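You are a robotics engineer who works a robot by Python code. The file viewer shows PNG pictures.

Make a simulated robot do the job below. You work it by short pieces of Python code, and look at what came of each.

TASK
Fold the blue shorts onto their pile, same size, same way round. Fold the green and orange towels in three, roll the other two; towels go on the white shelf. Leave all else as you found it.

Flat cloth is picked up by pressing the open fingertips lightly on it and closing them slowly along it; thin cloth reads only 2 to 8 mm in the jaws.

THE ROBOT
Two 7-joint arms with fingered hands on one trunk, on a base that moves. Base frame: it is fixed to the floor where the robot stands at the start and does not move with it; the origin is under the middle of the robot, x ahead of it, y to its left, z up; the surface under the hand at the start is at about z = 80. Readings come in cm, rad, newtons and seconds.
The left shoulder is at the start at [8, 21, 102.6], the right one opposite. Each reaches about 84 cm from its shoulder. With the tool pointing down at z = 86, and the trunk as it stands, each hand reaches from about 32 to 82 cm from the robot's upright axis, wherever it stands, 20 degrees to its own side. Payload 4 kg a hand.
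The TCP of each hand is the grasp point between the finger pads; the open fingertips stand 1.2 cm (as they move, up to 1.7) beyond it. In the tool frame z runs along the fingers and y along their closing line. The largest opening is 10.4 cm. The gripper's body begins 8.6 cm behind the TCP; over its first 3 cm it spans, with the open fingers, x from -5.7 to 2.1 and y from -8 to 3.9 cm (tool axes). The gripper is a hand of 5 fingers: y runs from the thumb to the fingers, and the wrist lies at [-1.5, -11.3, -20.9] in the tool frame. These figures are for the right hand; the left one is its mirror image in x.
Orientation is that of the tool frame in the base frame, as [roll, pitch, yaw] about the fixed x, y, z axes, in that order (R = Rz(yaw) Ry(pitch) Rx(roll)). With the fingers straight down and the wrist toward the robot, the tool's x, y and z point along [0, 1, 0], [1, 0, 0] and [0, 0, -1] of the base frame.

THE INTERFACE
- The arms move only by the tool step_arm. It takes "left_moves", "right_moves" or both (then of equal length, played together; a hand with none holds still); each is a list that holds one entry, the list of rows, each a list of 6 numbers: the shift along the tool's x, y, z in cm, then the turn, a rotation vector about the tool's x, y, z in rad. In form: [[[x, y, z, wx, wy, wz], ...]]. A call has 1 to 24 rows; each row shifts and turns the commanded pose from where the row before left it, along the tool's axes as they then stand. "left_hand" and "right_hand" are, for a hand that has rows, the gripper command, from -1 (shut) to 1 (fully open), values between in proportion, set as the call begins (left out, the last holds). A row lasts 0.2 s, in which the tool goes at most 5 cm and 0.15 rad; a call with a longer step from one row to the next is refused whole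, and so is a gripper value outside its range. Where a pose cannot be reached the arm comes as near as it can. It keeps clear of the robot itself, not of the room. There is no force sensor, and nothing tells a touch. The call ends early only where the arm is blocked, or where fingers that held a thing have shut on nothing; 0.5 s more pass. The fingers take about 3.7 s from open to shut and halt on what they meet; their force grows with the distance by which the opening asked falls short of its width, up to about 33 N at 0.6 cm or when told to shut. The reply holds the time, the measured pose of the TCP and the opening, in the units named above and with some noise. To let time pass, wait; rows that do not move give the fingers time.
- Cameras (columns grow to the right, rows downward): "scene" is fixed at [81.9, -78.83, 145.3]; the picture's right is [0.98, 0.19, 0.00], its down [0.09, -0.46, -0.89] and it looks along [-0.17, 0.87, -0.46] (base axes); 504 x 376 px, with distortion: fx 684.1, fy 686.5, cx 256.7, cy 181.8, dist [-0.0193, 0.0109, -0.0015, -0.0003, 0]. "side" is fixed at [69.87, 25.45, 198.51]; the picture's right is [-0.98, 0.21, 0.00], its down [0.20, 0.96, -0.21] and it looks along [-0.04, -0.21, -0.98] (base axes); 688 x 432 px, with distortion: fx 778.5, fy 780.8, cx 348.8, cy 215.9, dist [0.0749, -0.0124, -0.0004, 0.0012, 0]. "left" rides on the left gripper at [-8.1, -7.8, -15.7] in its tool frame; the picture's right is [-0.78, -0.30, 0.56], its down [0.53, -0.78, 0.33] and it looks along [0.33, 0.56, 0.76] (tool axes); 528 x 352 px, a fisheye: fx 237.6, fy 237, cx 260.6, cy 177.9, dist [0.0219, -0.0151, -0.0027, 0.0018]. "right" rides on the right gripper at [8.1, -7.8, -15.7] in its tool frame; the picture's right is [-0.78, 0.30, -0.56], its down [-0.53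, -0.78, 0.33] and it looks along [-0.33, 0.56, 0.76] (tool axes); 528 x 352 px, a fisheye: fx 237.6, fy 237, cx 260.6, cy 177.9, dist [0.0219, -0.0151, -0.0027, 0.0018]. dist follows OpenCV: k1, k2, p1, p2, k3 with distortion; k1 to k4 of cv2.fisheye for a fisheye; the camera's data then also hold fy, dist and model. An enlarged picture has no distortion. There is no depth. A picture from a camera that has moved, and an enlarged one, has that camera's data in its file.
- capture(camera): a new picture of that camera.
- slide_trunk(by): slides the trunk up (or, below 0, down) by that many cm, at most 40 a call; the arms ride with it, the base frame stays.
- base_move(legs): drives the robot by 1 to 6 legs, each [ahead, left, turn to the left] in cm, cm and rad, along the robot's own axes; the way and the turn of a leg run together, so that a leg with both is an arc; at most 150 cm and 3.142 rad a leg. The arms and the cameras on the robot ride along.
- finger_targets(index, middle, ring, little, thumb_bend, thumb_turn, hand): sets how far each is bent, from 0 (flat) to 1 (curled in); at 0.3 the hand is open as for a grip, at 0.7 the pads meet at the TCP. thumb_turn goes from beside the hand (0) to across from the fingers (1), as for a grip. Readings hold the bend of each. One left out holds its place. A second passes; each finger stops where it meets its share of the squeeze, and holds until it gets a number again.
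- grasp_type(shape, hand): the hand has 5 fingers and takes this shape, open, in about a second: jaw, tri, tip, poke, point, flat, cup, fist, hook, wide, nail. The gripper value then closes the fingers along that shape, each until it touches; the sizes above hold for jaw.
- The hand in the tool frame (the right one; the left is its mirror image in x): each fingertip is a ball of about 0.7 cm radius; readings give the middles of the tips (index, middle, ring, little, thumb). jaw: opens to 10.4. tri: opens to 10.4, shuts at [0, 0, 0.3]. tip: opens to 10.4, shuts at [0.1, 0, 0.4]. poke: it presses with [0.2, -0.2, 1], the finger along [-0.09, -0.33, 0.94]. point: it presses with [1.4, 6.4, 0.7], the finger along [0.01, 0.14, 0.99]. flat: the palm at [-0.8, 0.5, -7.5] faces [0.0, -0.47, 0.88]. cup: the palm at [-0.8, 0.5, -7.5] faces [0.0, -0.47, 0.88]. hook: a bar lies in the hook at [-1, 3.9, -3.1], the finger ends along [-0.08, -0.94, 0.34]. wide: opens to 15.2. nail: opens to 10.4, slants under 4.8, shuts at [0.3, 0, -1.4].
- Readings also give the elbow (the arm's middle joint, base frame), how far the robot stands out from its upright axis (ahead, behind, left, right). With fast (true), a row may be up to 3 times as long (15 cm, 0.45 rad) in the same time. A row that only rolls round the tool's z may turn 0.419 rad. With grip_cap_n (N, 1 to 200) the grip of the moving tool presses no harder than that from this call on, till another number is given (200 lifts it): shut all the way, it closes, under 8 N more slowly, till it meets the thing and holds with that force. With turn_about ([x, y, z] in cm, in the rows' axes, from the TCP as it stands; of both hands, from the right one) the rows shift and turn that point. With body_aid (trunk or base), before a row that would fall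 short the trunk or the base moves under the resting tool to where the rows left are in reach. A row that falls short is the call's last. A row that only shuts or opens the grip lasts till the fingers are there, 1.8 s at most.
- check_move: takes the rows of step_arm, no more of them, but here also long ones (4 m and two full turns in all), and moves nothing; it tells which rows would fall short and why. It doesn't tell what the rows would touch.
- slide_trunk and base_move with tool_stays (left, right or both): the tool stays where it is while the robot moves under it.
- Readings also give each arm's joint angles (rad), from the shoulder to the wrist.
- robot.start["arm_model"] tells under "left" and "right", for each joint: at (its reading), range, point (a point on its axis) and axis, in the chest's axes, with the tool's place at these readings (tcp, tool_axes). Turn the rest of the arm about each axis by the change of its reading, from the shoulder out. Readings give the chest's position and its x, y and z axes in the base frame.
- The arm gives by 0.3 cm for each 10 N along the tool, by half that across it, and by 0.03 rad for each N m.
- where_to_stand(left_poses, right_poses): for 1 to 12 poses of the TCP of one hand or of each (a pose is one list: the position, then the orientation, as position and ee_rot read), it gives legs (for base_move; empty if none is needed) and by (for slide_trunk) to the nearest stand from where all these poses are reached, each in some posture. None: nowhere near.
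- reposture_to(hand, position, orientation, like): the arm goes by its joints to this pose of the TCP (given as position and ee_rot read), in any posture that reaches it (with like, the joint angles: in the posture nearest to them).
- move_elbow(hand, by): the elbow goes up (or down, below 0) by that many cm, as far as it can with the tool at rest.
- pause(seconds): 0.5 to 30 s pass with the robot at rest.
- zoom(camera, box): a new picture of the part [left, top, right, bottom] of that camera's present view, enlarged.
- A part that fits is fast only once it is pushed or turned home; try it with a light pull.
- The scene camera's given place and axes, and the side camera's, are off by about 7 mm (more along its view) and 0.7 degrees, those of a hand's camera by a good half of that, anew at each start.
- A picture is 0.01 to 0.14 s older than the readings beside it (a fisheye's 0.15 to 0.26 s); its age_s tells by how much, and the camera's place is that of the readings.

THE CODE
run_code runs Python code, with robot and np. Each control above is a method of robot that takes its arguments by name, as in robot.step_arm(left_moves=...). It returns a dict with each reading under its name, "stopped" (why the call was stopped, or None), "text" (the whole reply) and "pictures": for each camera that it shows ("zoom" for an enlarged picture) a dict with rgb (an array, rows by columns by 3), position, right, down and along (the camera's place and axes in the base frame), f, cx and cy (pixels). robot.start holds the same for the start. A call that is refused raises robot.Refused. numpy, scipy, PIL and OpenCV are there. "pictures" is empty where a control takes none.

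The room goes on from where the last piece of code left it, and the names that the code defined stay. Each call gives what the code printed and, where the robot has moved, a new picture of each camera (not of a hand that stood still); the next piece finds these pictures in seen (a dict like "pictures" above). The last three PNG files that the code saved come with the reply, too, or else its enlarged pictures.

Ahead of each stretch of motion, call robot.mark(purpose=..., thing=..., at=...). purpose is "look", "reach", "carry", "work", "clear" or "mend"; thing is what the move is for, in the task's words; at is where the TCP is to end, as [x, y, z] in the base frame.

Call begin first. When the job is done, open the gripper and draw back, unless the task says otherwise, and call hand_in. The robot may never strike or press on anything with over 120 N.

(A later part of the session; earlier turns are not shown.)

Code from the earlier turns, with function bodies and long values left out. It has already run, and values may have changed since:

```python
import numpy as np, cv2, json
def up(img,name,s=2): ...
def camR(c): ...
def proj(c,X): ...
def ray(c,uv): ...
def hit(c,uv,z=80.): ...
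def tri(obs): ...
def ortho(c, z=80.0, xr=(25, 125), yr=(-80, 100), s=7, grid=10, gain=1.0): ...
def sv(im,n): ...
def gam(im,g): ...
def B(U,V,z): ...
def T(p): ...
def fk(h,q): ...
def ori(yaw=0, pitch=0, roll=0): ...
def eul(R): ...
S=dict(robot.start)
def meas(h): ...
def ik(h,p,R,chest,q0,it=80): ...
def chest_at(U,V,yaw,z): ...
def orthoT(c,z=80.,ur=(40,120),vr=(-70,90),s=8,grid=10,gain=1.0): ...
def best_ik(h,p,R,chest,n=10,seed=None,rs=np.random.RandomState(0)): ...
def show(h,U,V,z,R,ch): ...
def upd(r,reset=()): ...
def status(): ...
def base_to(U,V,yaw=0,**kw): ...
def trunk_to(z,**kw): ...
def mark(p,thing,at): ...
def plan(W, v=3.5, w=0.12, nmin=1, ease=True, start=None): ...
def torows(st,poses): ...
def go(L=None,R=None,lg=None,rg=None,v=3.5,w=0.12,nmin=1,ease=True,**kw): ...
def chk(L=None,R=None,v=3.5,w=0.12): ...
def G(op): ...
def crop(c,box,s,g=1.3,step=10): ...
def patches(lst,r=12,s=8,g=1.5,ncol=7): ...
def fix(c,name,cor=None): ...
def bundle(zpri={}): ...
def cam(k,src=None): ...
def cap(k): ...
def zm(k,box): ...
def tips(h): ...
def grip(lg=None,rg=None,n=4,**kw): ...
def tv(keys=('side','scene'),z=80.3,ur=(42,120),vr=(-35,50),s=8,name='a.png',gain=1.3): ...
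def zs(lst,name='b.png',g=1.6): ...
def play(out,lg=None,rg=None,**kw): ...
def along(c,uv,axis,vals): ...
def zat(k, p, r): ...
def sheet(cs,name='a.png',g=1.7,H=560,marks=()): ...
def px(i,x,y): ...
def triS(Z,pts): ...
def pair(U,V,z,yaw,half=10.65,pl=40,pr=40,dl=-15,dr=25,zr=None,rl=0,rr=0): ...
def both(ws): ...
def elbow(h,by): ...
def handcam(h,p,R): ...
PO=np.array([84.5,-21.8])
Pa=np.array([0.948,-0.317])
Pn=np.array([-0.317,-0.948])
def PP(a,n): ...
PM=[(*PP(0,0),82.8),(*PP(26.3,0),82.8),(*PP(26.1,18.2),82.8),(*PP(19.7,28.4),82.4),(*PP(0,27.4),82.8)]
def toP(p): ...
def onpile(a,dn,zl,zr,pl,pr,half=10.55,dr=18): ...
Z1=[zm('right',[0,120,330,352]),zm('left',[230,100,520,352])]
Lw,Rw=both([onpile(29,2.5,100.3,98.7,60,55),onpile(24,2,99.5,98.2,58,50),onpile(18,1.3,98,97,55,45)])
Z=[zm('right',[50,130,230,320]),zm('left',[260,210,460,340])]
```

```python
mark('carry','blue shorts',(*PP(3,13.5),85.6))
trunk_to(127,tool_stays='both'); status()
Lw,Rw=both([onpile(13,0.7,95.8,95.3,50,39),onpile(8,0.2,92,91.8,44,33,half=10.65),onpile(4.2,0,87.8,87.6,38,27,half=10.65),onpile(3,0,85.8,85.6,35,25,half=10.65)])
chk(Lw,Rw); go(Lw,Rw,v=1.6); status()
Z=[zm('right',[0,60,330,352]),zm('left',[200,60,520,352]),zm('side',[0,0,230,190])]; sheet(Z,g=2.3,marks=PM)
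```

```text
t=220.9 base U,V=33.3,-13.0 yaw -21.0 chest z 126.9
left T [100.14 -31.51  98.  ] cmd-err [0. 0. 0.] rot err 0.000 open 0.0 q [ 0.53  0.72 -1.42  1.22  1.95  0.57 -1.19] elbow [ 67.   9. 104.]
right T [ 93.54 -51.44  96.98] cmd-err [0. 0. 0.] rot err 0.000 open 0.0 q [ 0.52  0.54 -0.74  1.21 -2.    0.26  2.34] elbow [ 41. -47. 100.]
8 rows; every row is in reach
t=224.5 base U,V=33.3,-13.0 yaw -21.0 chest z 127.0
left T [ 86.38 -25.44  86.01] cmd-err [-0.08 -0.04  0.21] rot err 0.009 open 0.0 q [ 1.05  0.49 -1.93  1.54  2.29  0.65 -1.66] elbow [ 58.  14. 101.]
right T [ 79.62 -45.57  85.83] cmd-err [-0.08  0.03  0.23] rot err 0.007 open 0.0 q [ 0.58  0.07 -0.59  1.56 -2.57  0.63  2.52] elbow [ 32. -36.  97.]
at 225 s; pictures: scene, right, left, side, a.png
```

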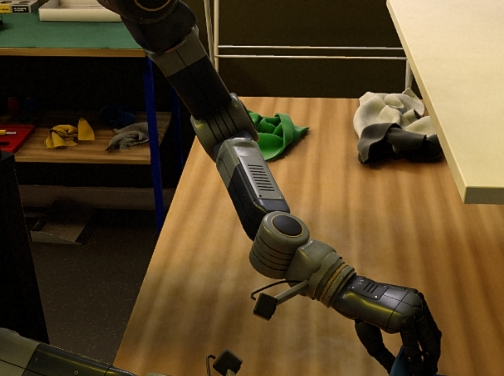

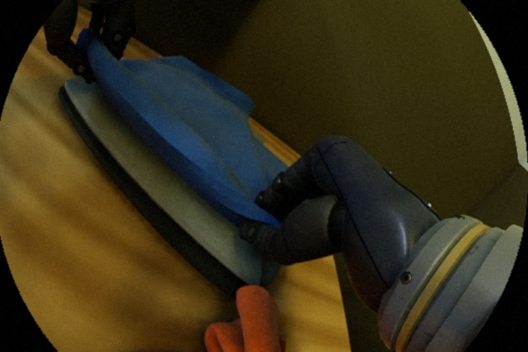

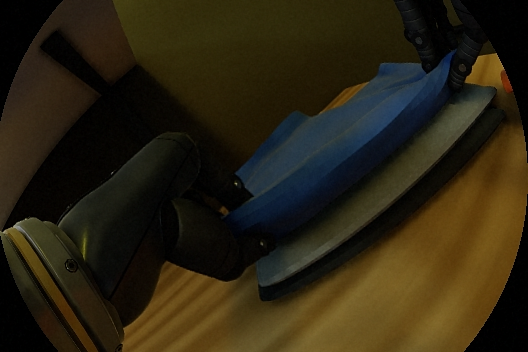

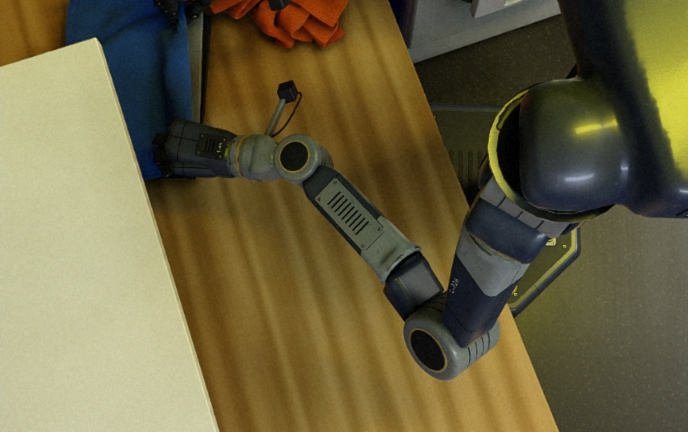

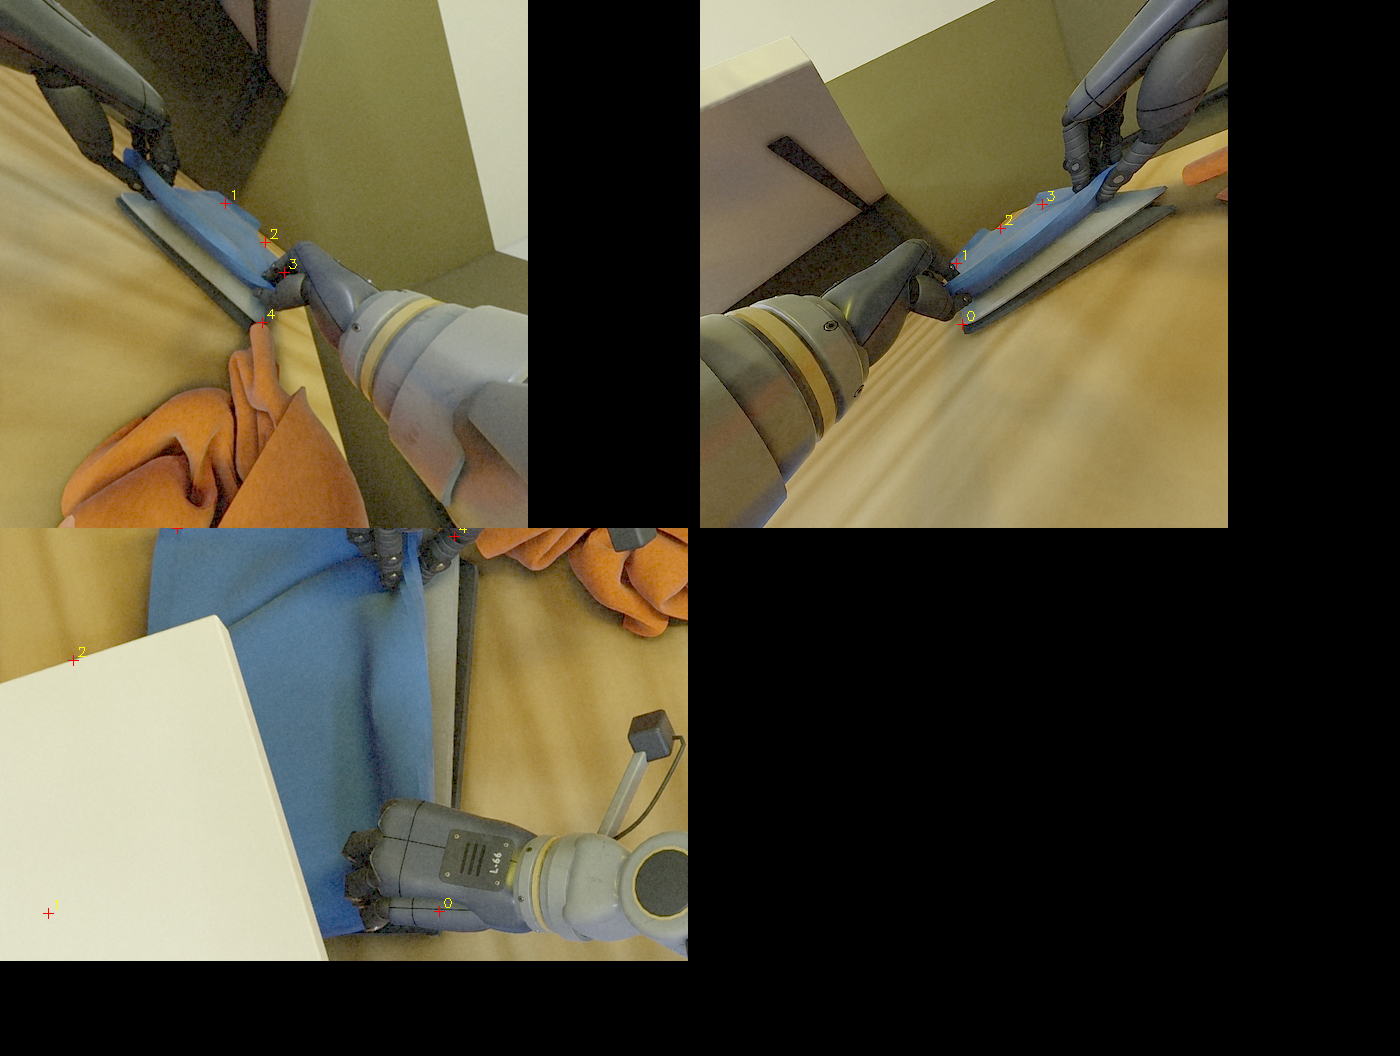

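```python
def orthoP(c,z,ar=(-8,34),nr=(-8,38),s=14,gain=2):
    Rp=np.array([[Pa[0],Pa[1],0],[-Pn[0],-Pn[1],0],[0,0,1]]); c2=dict(c)
    c2['position']=Rp@(T(c['position'])-np.r_[PO,0])
    for k in('right','down','along'): c2[k]=Rp@T(c[k])
    im=ortho(c2,z,ar,(-nr[1],-nr[0]),s,5,gain)
    pts=np.array([(0,0),(26.3,0),(26.1,18.2),(19.7,19.5),(19.7,30.5),(3,30.5),(0,27.4)]); q=np.c_[(pts[:,1]-nr[0])*s,(ar[1]-pts[:,0])*s].astype(np.int32)
    cv2.polylines(im,[q],True,(255,60,60),1); return im
a=zm('right',[90,30,320,260]); b=zm('left',[220,50,500,290])
sv(np.hstack([orthoP(Z[2],84),orthoP(a,84)]),'a.png'); sheet([a,b],'b.png',g=2.4)
```

```text
at 225 s; pictures: a.png, b.png
```

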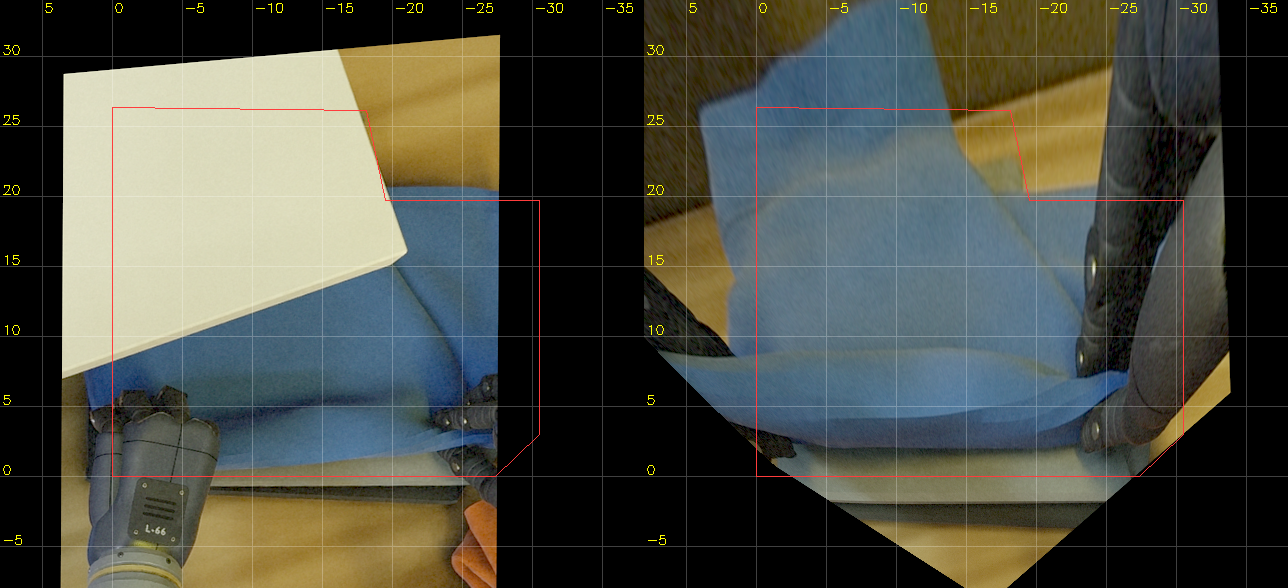

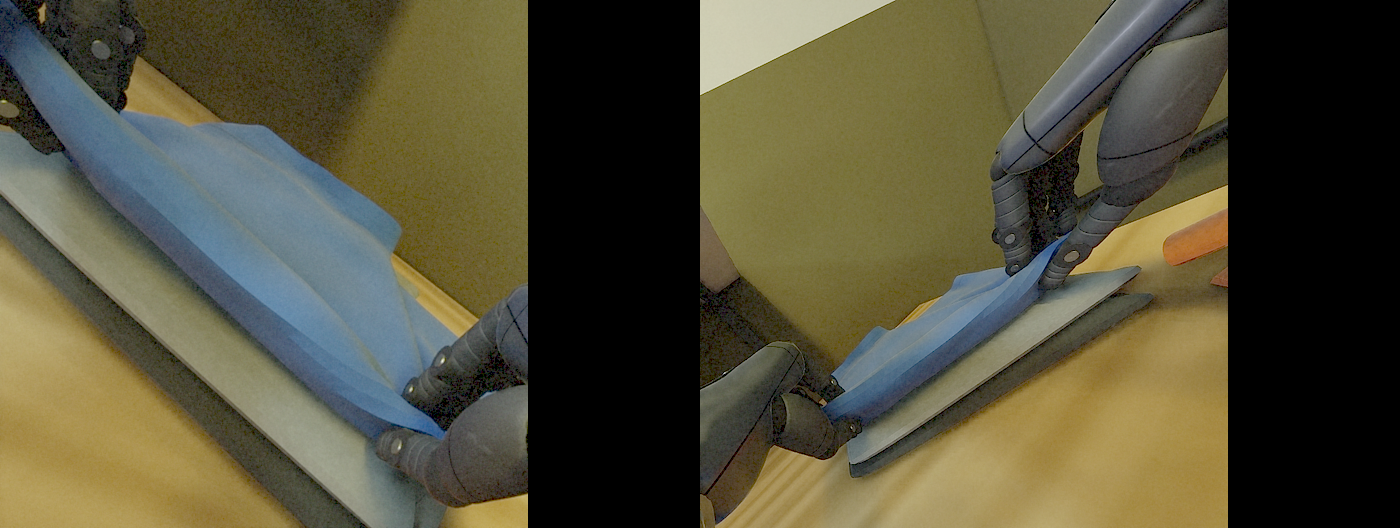

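```python
Lw,Rw=both([onpile(3,0.7,85.9,85.7,35,25,half=10.65)]); go(Lw,Rw,v=1,nmin=2,ease=False)
mark('clear','blue shorts',(*PP(-6,14),98))
grip(G(2.5),G(2.5),1)
Lw,Rw=both([onpile(1.5,0.7,87.3,87.2,33,23,half=10.7),onpile(-0.5,0.7,91,91,26,16,half=10.8),onpile(0,0.7,97,97,15,8,half=12)])
chk(Lw,Rw); go(Lw,Rw,lg=G(6),rg=G(6),v=1.5); status()
a=zat('right',(*PP(12,12),84),14); b=zat('left',(*PP(12,16),84),14); c=zm('side',[0,0,230,190])
sv(np.hstack([orthoP(x,84,s=10) for x in (c,a,b)]),'a.png'); sheet([a,b],'b.png',g=2.2)
```

```text
6 rows; left hand would fall short: row 4, 5, 6 (row 4: joint 5 at its end (1 is at the shoulder); short by 1.3 cm and 0.035 rad; another posture of the arm reaches the last pose; with body_aid the robot looks for a place from which the rows are in reach)
SHORT/STOP clock: 229.4
left_position: [85.38, -14.81, 92.47]
left_ee_rot: [2.735, -0.002, 1.168]
left_opening: 6.05
left_shape: jaw
left_bend: [0.47, 0.47, 0.47, 0.47, 0.46, 1.0]
left_fingertips: [[-0.6, 3.82, 0.42], [1.12, 3.63, 0.35], [2.77, 3.78, 0.11], [4.27, 3.98, -1.27], [0.05, -3.9, 0.27]]
left_joint angles: [1.063, 0.346, -1.705, 1.854, 2.857, 0.923, -2.416]
left_elbow: [53.0, 18.2, 98.9]
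left hand out of reach, approached as far as the arm can: row 7 (row 7: joint 5 at its end (1 is at the shoulder); short by 1.2 cm and 0.035 rad)
right_position: [80.84, -36.35, 93.75]
right_ee_rot: [2.925, 0.0
extra: {'left hand out of reach, approached as far as the arm can': 'row 7 (row 7: joint 5 at its end (1 is at the shoulder); short by 1.2 cm and 0.035 rad)'}
t=229.4 base U,V=33.3,-13.0 yaw -21.0 chest z 127.0
left T [ 83.06 -24.7   92.47] cmd-err [0. 0. 0.] rot err 0.000 open 6.05 q [ 1.06  0.35 -1.7   1.85  2.86  0.92 -2.42] elbow [55. 12. 99.]
right T [ 76.03 -45.56  93.75] cmd-err [0. 0. 0.] rot err 0.000 open 5.85 q [ 0.6   0.21 -0.65  1.84 -2.79  1.17  2.88] elbow [ 35. -40.  97.]
at 229 s; pictures: scene, right, left, side, a.png, b.png
```

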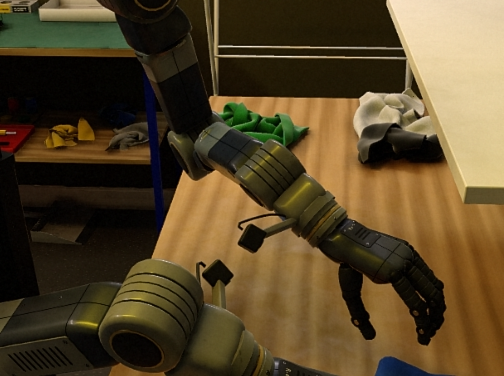

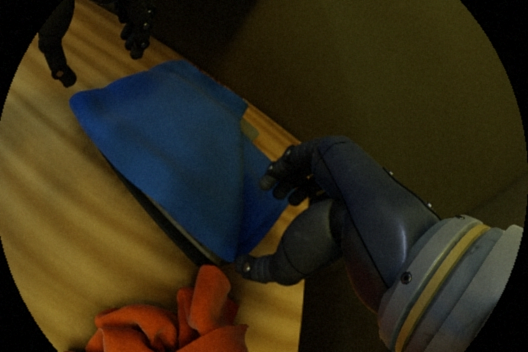

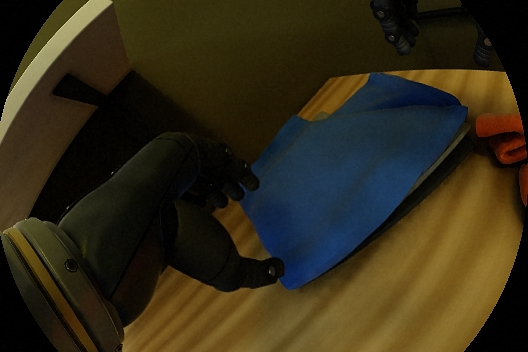

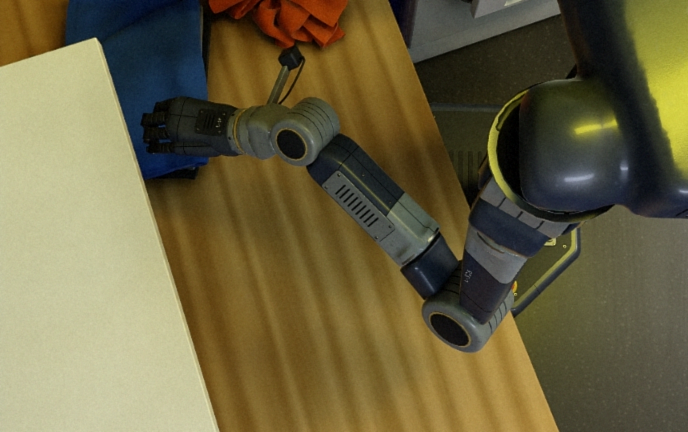

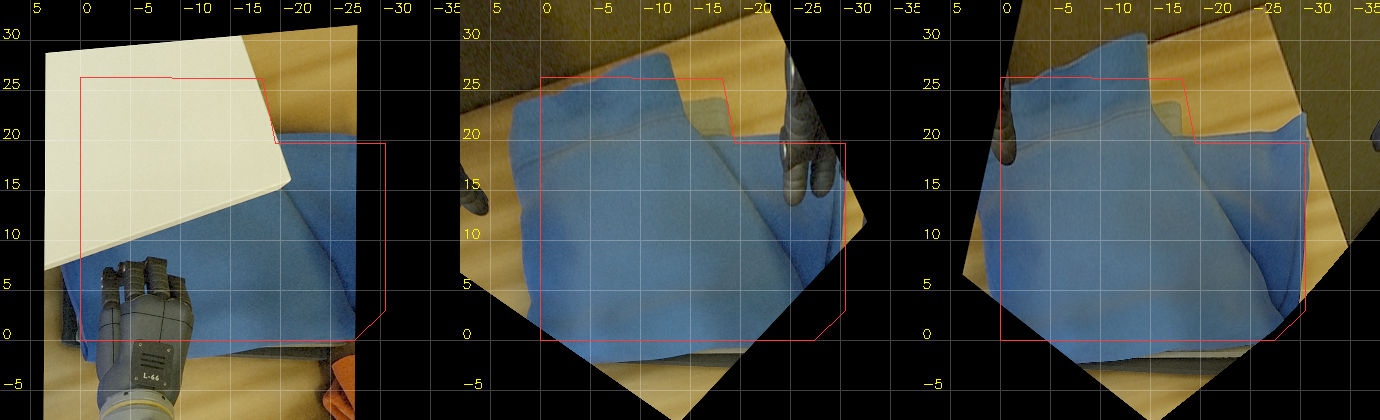

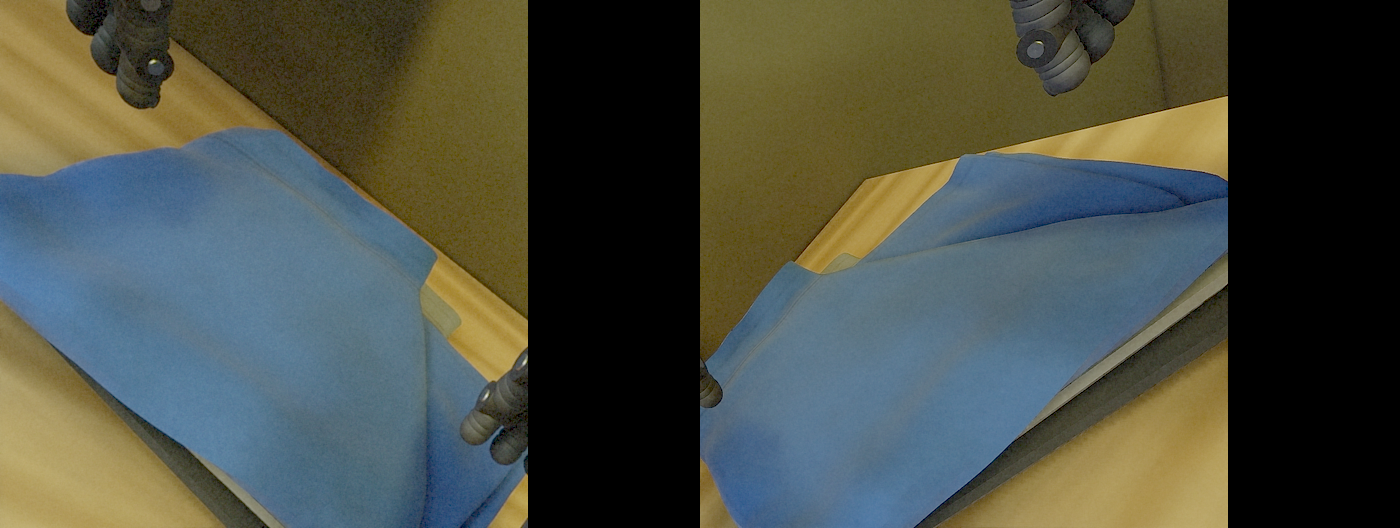

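```python
Z=[a,b]
for nm,o in {'waist right':{0:(437,255),1:(790,262)},'waist seam right':{0:(421,288),1:(820,274)},'grey waist right':{0:(463,323),1:(843,253)}}.items():
    X,e=triS(Z,o); print(nm,toP(X),X[2],e)
a2=zm('right',[50,40,290,280]); b2=zm('left',[220,50,500,310]); a3=zm('right',[140,40,270,170]); b3=zm('left',[220,90,350,230])
sheet([a2,b2,a3,b3],g=2.2,marks=PM)
```

```text
waist right [23.5 13.6] 86.8 [0.01, 0.01]
waist seam right [21.2 14.7] 85.1 [0.01, 0.01]
grey waist right [26.9 18.7] 82.2 [0.08, 0.08]
at 229 s; pictures: a.png
```

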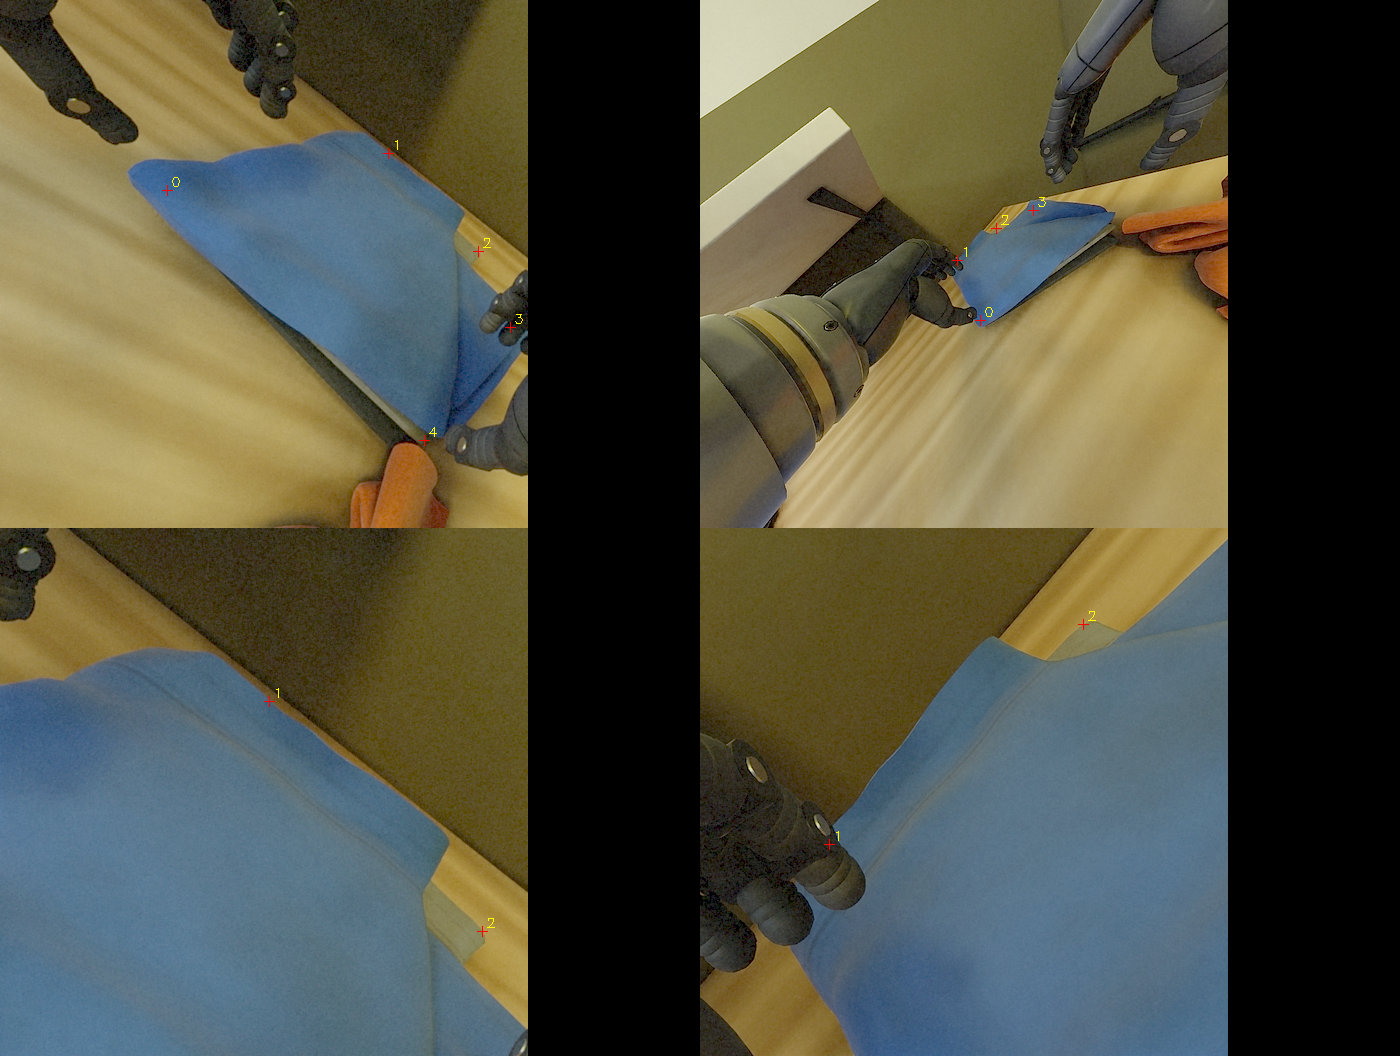

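```python
mark('work','blue shorts',(*PP(23.5,15.5),84.2))
Ro=ori(-12,20)
Rw=[(*PP(10,17),94,ori(-5,22)),(*PP(21.8,10.8),90,Ro),(*PP(22.3,10.5),86.5,Ro),(*PP(22.3,10.5),84.2,Ro)]
chk(R=Rw+[(*PP(23.8,15),84,Ro)])
```

```text
13 rows; right hand would fall short: row 3, 4, 5, 6, 7, 8, 9 (row 3: joint 5, 7 at its end (1 is at the shoulder); short by 2.3 cm and 0.035 rad; another posture of the arm reaches the last pose; with body_aid the robot looks for a place from which the rows are in reach)
at 229 s; pictures: scene, side
```

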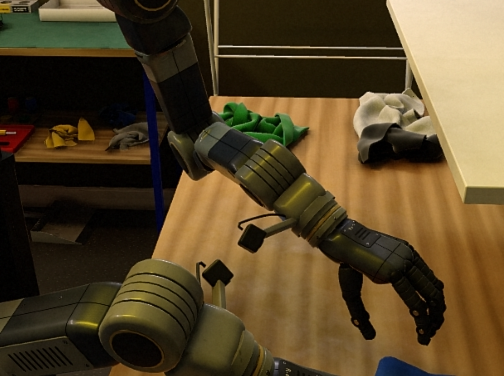

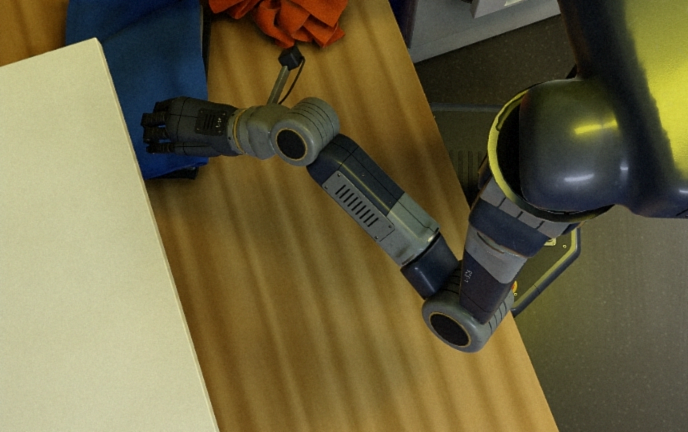

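```python
for yaw,p in ((0,33),(5,33),(0,38),(8,28)):
    Ro=ori(yaw,p)
    Rw=[(*PP(9,19),93,ori(yaw,p-3)),(*PP(21,12),89.5,Ro),(*PP(22.7,11),86.5,Ro),(*PP(22.7,11),84.4,Ro)]
    print(yaw,p,end=' '); chk(R=Rw+[(*PP(24.2,15.5),84.2,Ro)])
```

```text
0 33 12 rows; every row is in reach
5 33 12 rows; every row is in reach
0 38 12 rows; every row is in reach
8 28 12 rows; every row is in reach
at 229 s; pictures: scene, side
```

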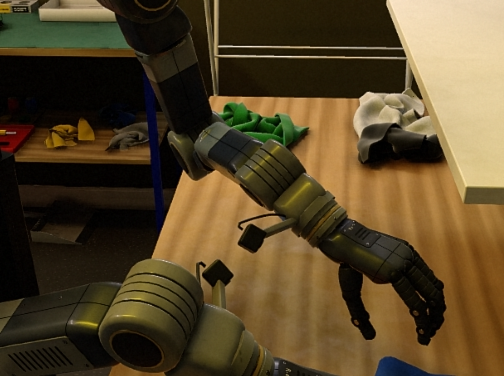

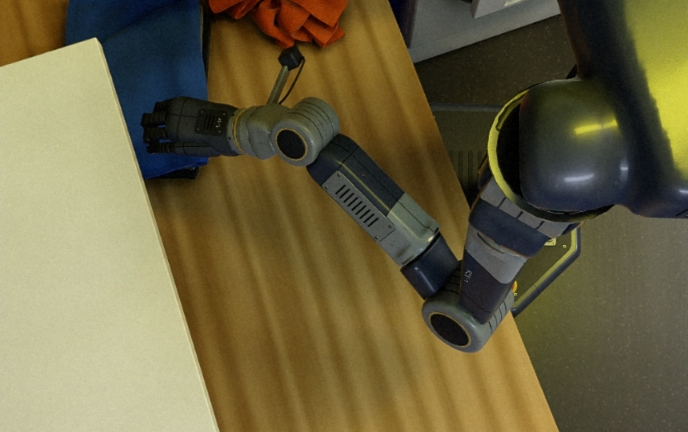

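```python
Ro=ori(6,28)
Rw=[(*PP(6,21),93,ori(6,24)),(*PP(20,13),90,Ro),(*PP(22.6,11.2),87.5,Ro),(*PP(22.6,11.2),84.4,Ro)]
Lo=ori(-36,34); Lw=[(80,-20,92,ori(-33,30)),(78,-16,92,Lo),(78,-16,92,Lo),(78,-16,92,Lo)]
chk(Lw,Rw); go(Lw,Rw,rg=G(1.5),v=2.2); status(); tp=tips('right'); print(toP(tp),tp[:,2])
Z=[zat('right',(*PP(20,10),84),9),zat('left',(*PP(20,10),84),12)]; sheet(Z,g=2.4,marks=PM)
```

```text
11 rows; every row is in reach
t=234.0 base U,V=33.3,-13.0 yaw -21.0 chest z 127.1
left T [ 78.03 -15.93  92.03] cmd-err [0.03 0.07 0.03] rot err 0.006 open 6.05 q [ 1.58  0.86 -2.46  2.02  2.3   0.65 -1.59] elbow [ 55.  26. 109.]
right T [102.66 -39.5   85.24] cmd-err [0.29 0.08 0.84] rot err 0.002 open 1.6 q [-0.12  0.89 -0.48  0.37 -1.71  0.18  2.03] elbow [ 54. -42. 107.]
[[23.9  9.9]
 [24.6 11.4]
 [25.2 12.9]
 [25.4 14.5]
 [21.9 11.5]] [85.51 85.62 85.84 87.11 84.52]
at 234 s; pictures: scene, right, left, side, a.png
```

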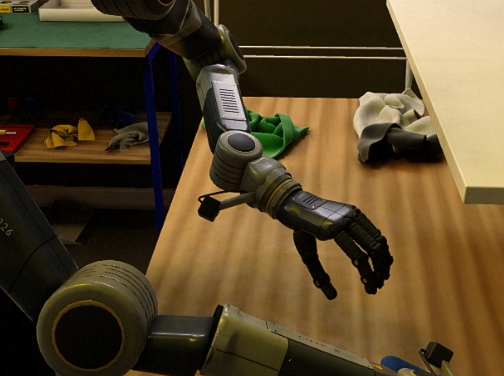

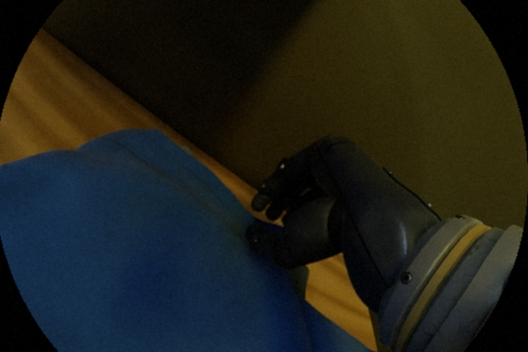

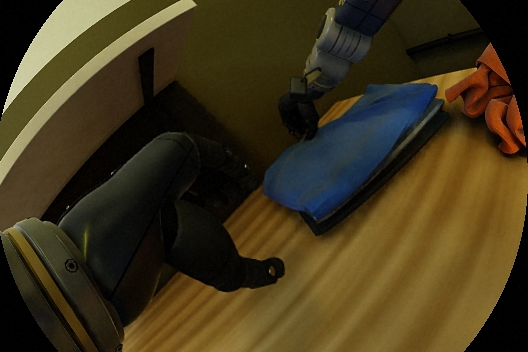

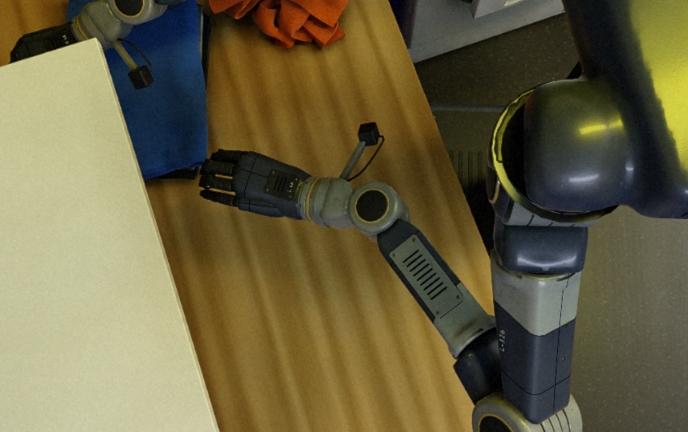

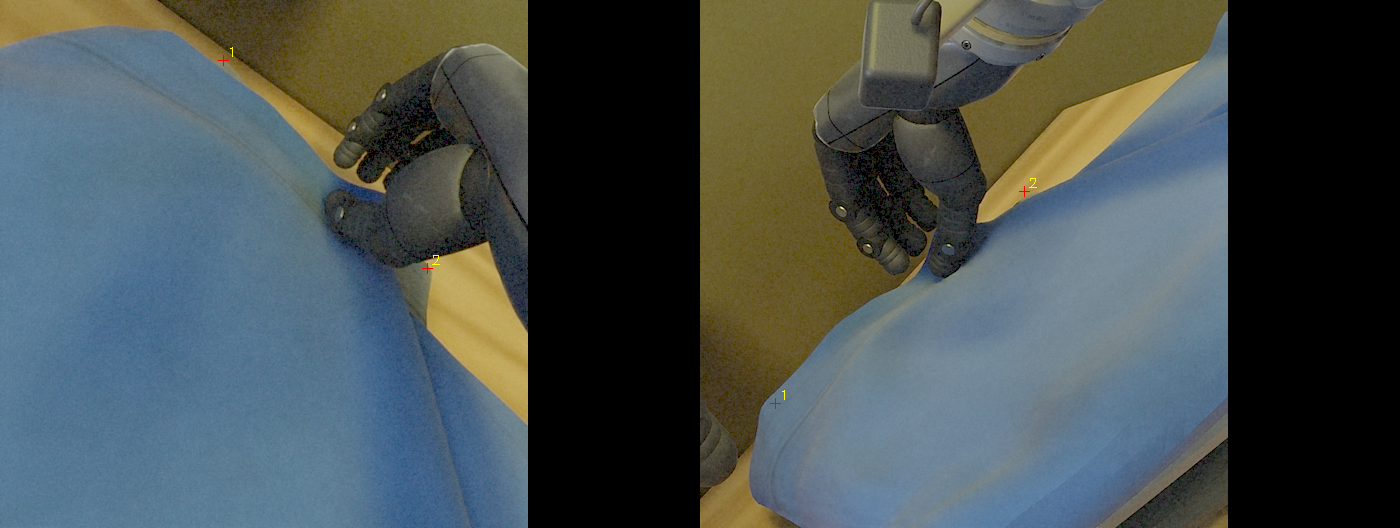

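```python
go(R=[(*PP(22.9,11.2),85.25,Ro),(*PP(23.8,13.8),85.2,Ro)],v=0.7,ease=False); status()
Z2=[zat('right',(*PP(20,10),84),9),zat('left',(*PP(20,10),84),12)]; c=zm('side',[0,0,230,190]); sheet(Z2+[c,zm('left',[250,60,460,250])],g=2.4,marks=PM)
```

```text
t=235.7 base U,V=33.3,-13.0 yaw -21.0 chest z 127.1
left T [ 78.08 -15.91  92.03] cmd-err [0.08 0.09 0.03] rot err 0.007 open 6.05 q [ 1.58  0.86 -2.47  2.02  2.3   0.65 -1.59] elbow [ 55.  26. 109.]
right T [102.92 -41.95  85.61] cmd-err [0.23 0.48 0.41] rot err 0.009 open 1.62 q [-0.09  0.92 -0.42  0.32 -1.6   0.24  1.86] elbow [ 55. -42. 107.]
at 236 s; pictures: scene, right, side, a.png
```

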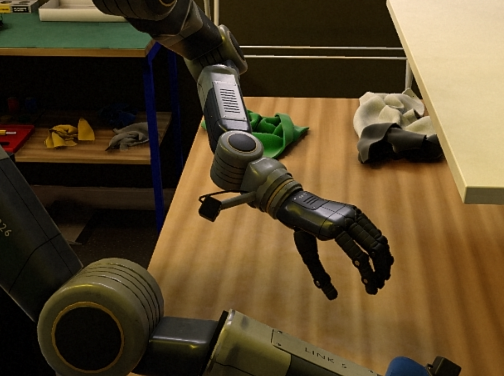

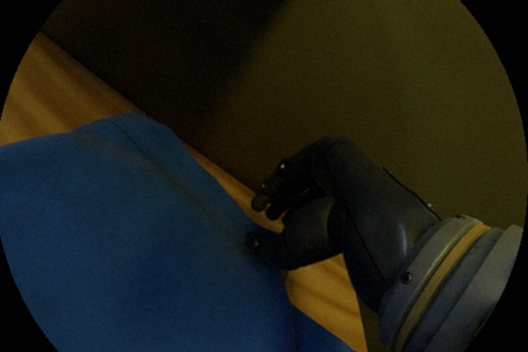

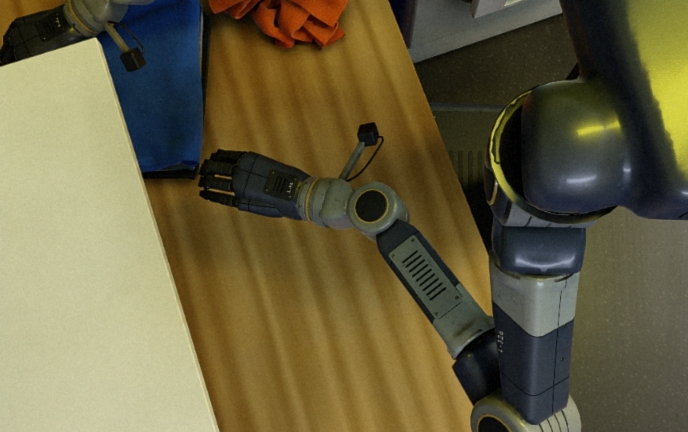

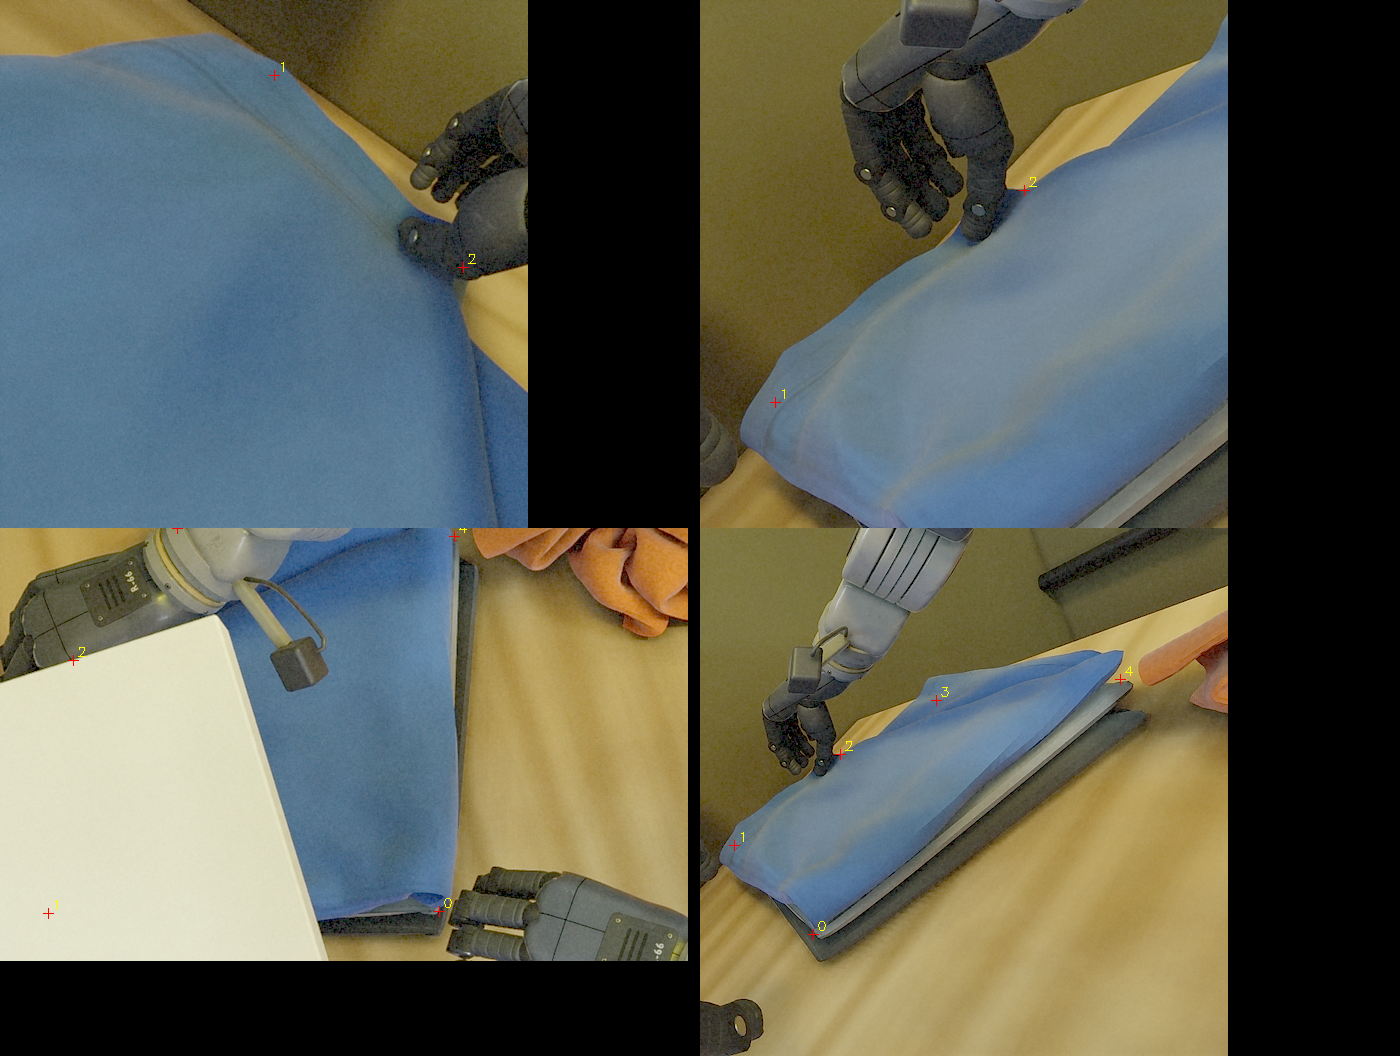

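```python
go(R=[(*PP(24.1,14.9),85.35,Ro)],v=0.6,ease=False)
mark('clear','blue shorts',(*PP(4,24),99))
Rw=[(*PP(24,15),88.5,Ro),(*PP(16,19),95,ori(6,28)),(*PP(5,23),98,ori(6,28))]
chk(R=Rw); go(R=Rw,rg=G(6),v=2.2); status()
a=zat('right',(*PP(12,12),84),12); b=zat('left',(*PP(12,14),84),14); c=zm('side',[0,0,230,190])
sv(np.hstack([orthoP(x,84.8,s=10) for x in (c,a,b)]),'a.png'); sheet([a,b],'b.png',g=2.2,marks=PM)
```

```text
10 rows; every row is in reach
t=241.4 base U,V=33.3,-13.0 yaw -21.0 chest z 127.1
left T [ 78.13 -16.02  91.99] cmd-err [ 0.13 -0.02 -0.01] rot err 0.006 open 6.05 q [ 1.58  0.86 -2.47  2.03  2.3   0.65 -1.59] elbow [ 55.  26. 109.]
right T [ 81.97 -45.25  97.86] cmd-err [ 0.02 -0.06 -0.14] rot err 0.006 open 6.02 q [ 0.62  0.3  -0.67  1.73 -2.52  0.9   2.71] elbow [ 36. -42.  98.]
at 241 s; pictures: scene, right, side, a.png, b.png
```

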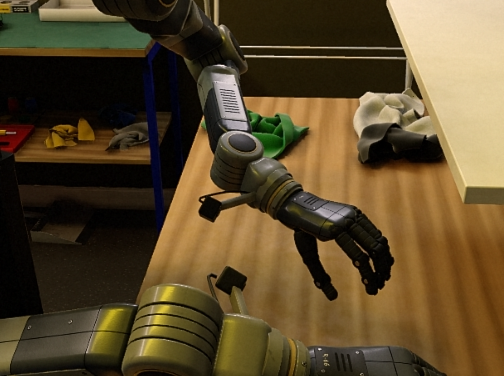

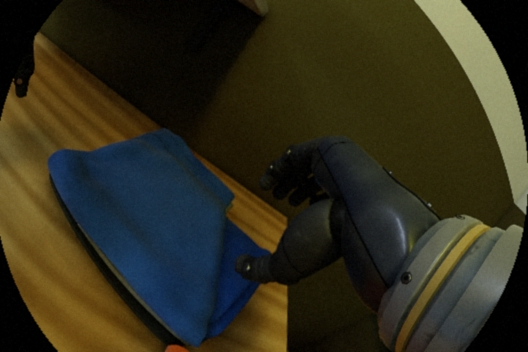

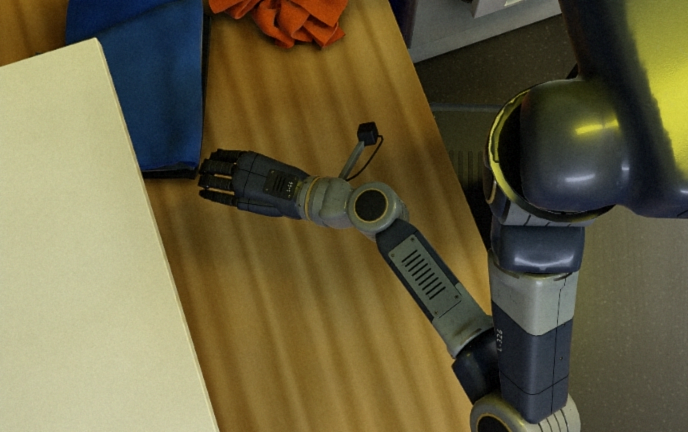

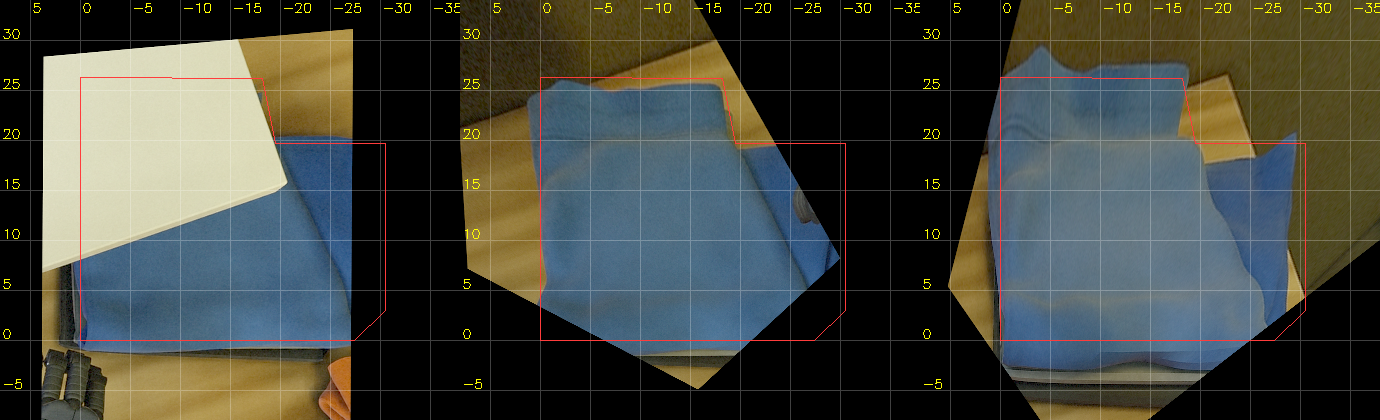

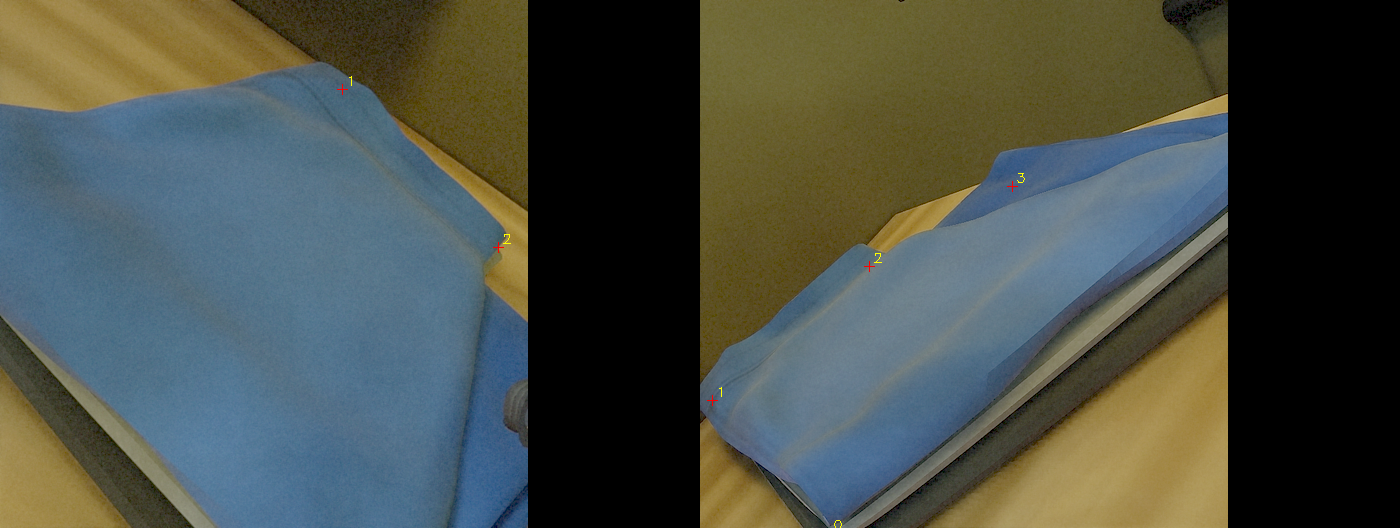

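```python
ORANGE0=[zm('right',[60,240,300,352]),zm('left',[400,20,528,200]),zm('side',[190,0,360,70])]
mark('reach','green towel',(58,42,98))
base_to(12,32,0); status()
def chestnow(): return (np.array(S['chest position']),np.array(S['chest axes']).T)
def repost(h,U,V,z,R,seed=(0.9,1.1,-1.2,1.8,0.9,-1.3,0.5)):
    q,e,pts=ik(h,B(U,V,z),R,chestnow(),list(seed)); print(h,q,round(e,2),T(pts[3]).round(0))
    try: upd(robot.reposture_to(hand=h,position=B(U,V,z).tolist(),orientation=eul(R),like=q.tolist()),(h,)); return True
    except robot.Refused as ex: print('refused',ex); return False
def simjoint(h,q1):
    q0=np.array(S[h+'_joint angles']); cp,cR=chestnow()
    for t in np.linspace(0,1,7):
        p,R,pts,_=fk(h,q0+t*(q1-q0)); print(T(cp+cR@p).round(0),T(cp+cR@pts[3]).round(0),end=' | ')
    print()
for h,tg in (('left',(56,62,103,ori(-15,5))),('right',(60,30,103,ori(25,5)))):
    q,e,pts=ik(h,B(*tg[:3]),tg[3],chestnow(),[0.9,1.1,-1.2,1.8,0.9,-1.3,0.5]); print(h,q,e); simjoint(h,q)
```

```text
t=244.8 base U,V=12.0,31.9 yaw -0.4 chest z 127.1
left T [55.15 45.01 92.02] cmd-err [0. 0. 0.] rot err 0.000 open 6.05 q [ 1.58  0.86 -2.47  2.03  2.3   0.65 -1.59] elbow [ 19.  77. 109.]
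right T [68.88 18.98 97.95] cmd-err [0. 0. 0.] rot err 0.000 open 6.02 q [ 0.62  0.3  -0.67  1.74 -2.52  0.9   2.71] elbow [25.  6. 98.]
left [ 1.54  0.93 -1.34  2.05  1.02 -1.29  0.05] 0.0017122594409386567
[55. 45. 92.] [ 19.  77. 109.] | [58. 42. 99.] [ 19.  77. 109.] | [ 58.  40. 104.] [ 19.  77. 109.] | [ 57.  41. 105.] [ 19.  77. 109.] | [ 57.  46. 104.] [ 19.  77. 109.] | [ 57.  53. 103.] [ 19.  77. 109.] | [ 56.  62. 103.] [ 19.  77. 109.] | 
right [ 0.53  1.08 -1.37  1.9   0.63 -1.36  0.77] 0.005923729564698855
[69. 19. 98.] [25.  6. 98.] | [ 70.  27. 113.] [28.  3. 99.] | [ 70.  29. 125.] [ 31.   1. 101.] | [ 71.  28. 129.] [ 34.  -1. 103.] | [ 73.  29. 125.] [ 37.  -2. 106.] | [ 70.  31. 114.] [ 39.  -3. 109.] | [ 60.  30. 103.] [ 41.  -4. 113.] |
at 245 s; pictures: scene, right, left, side, 409_zoom.png, 410_zoom.png, 411_zoom.png
```

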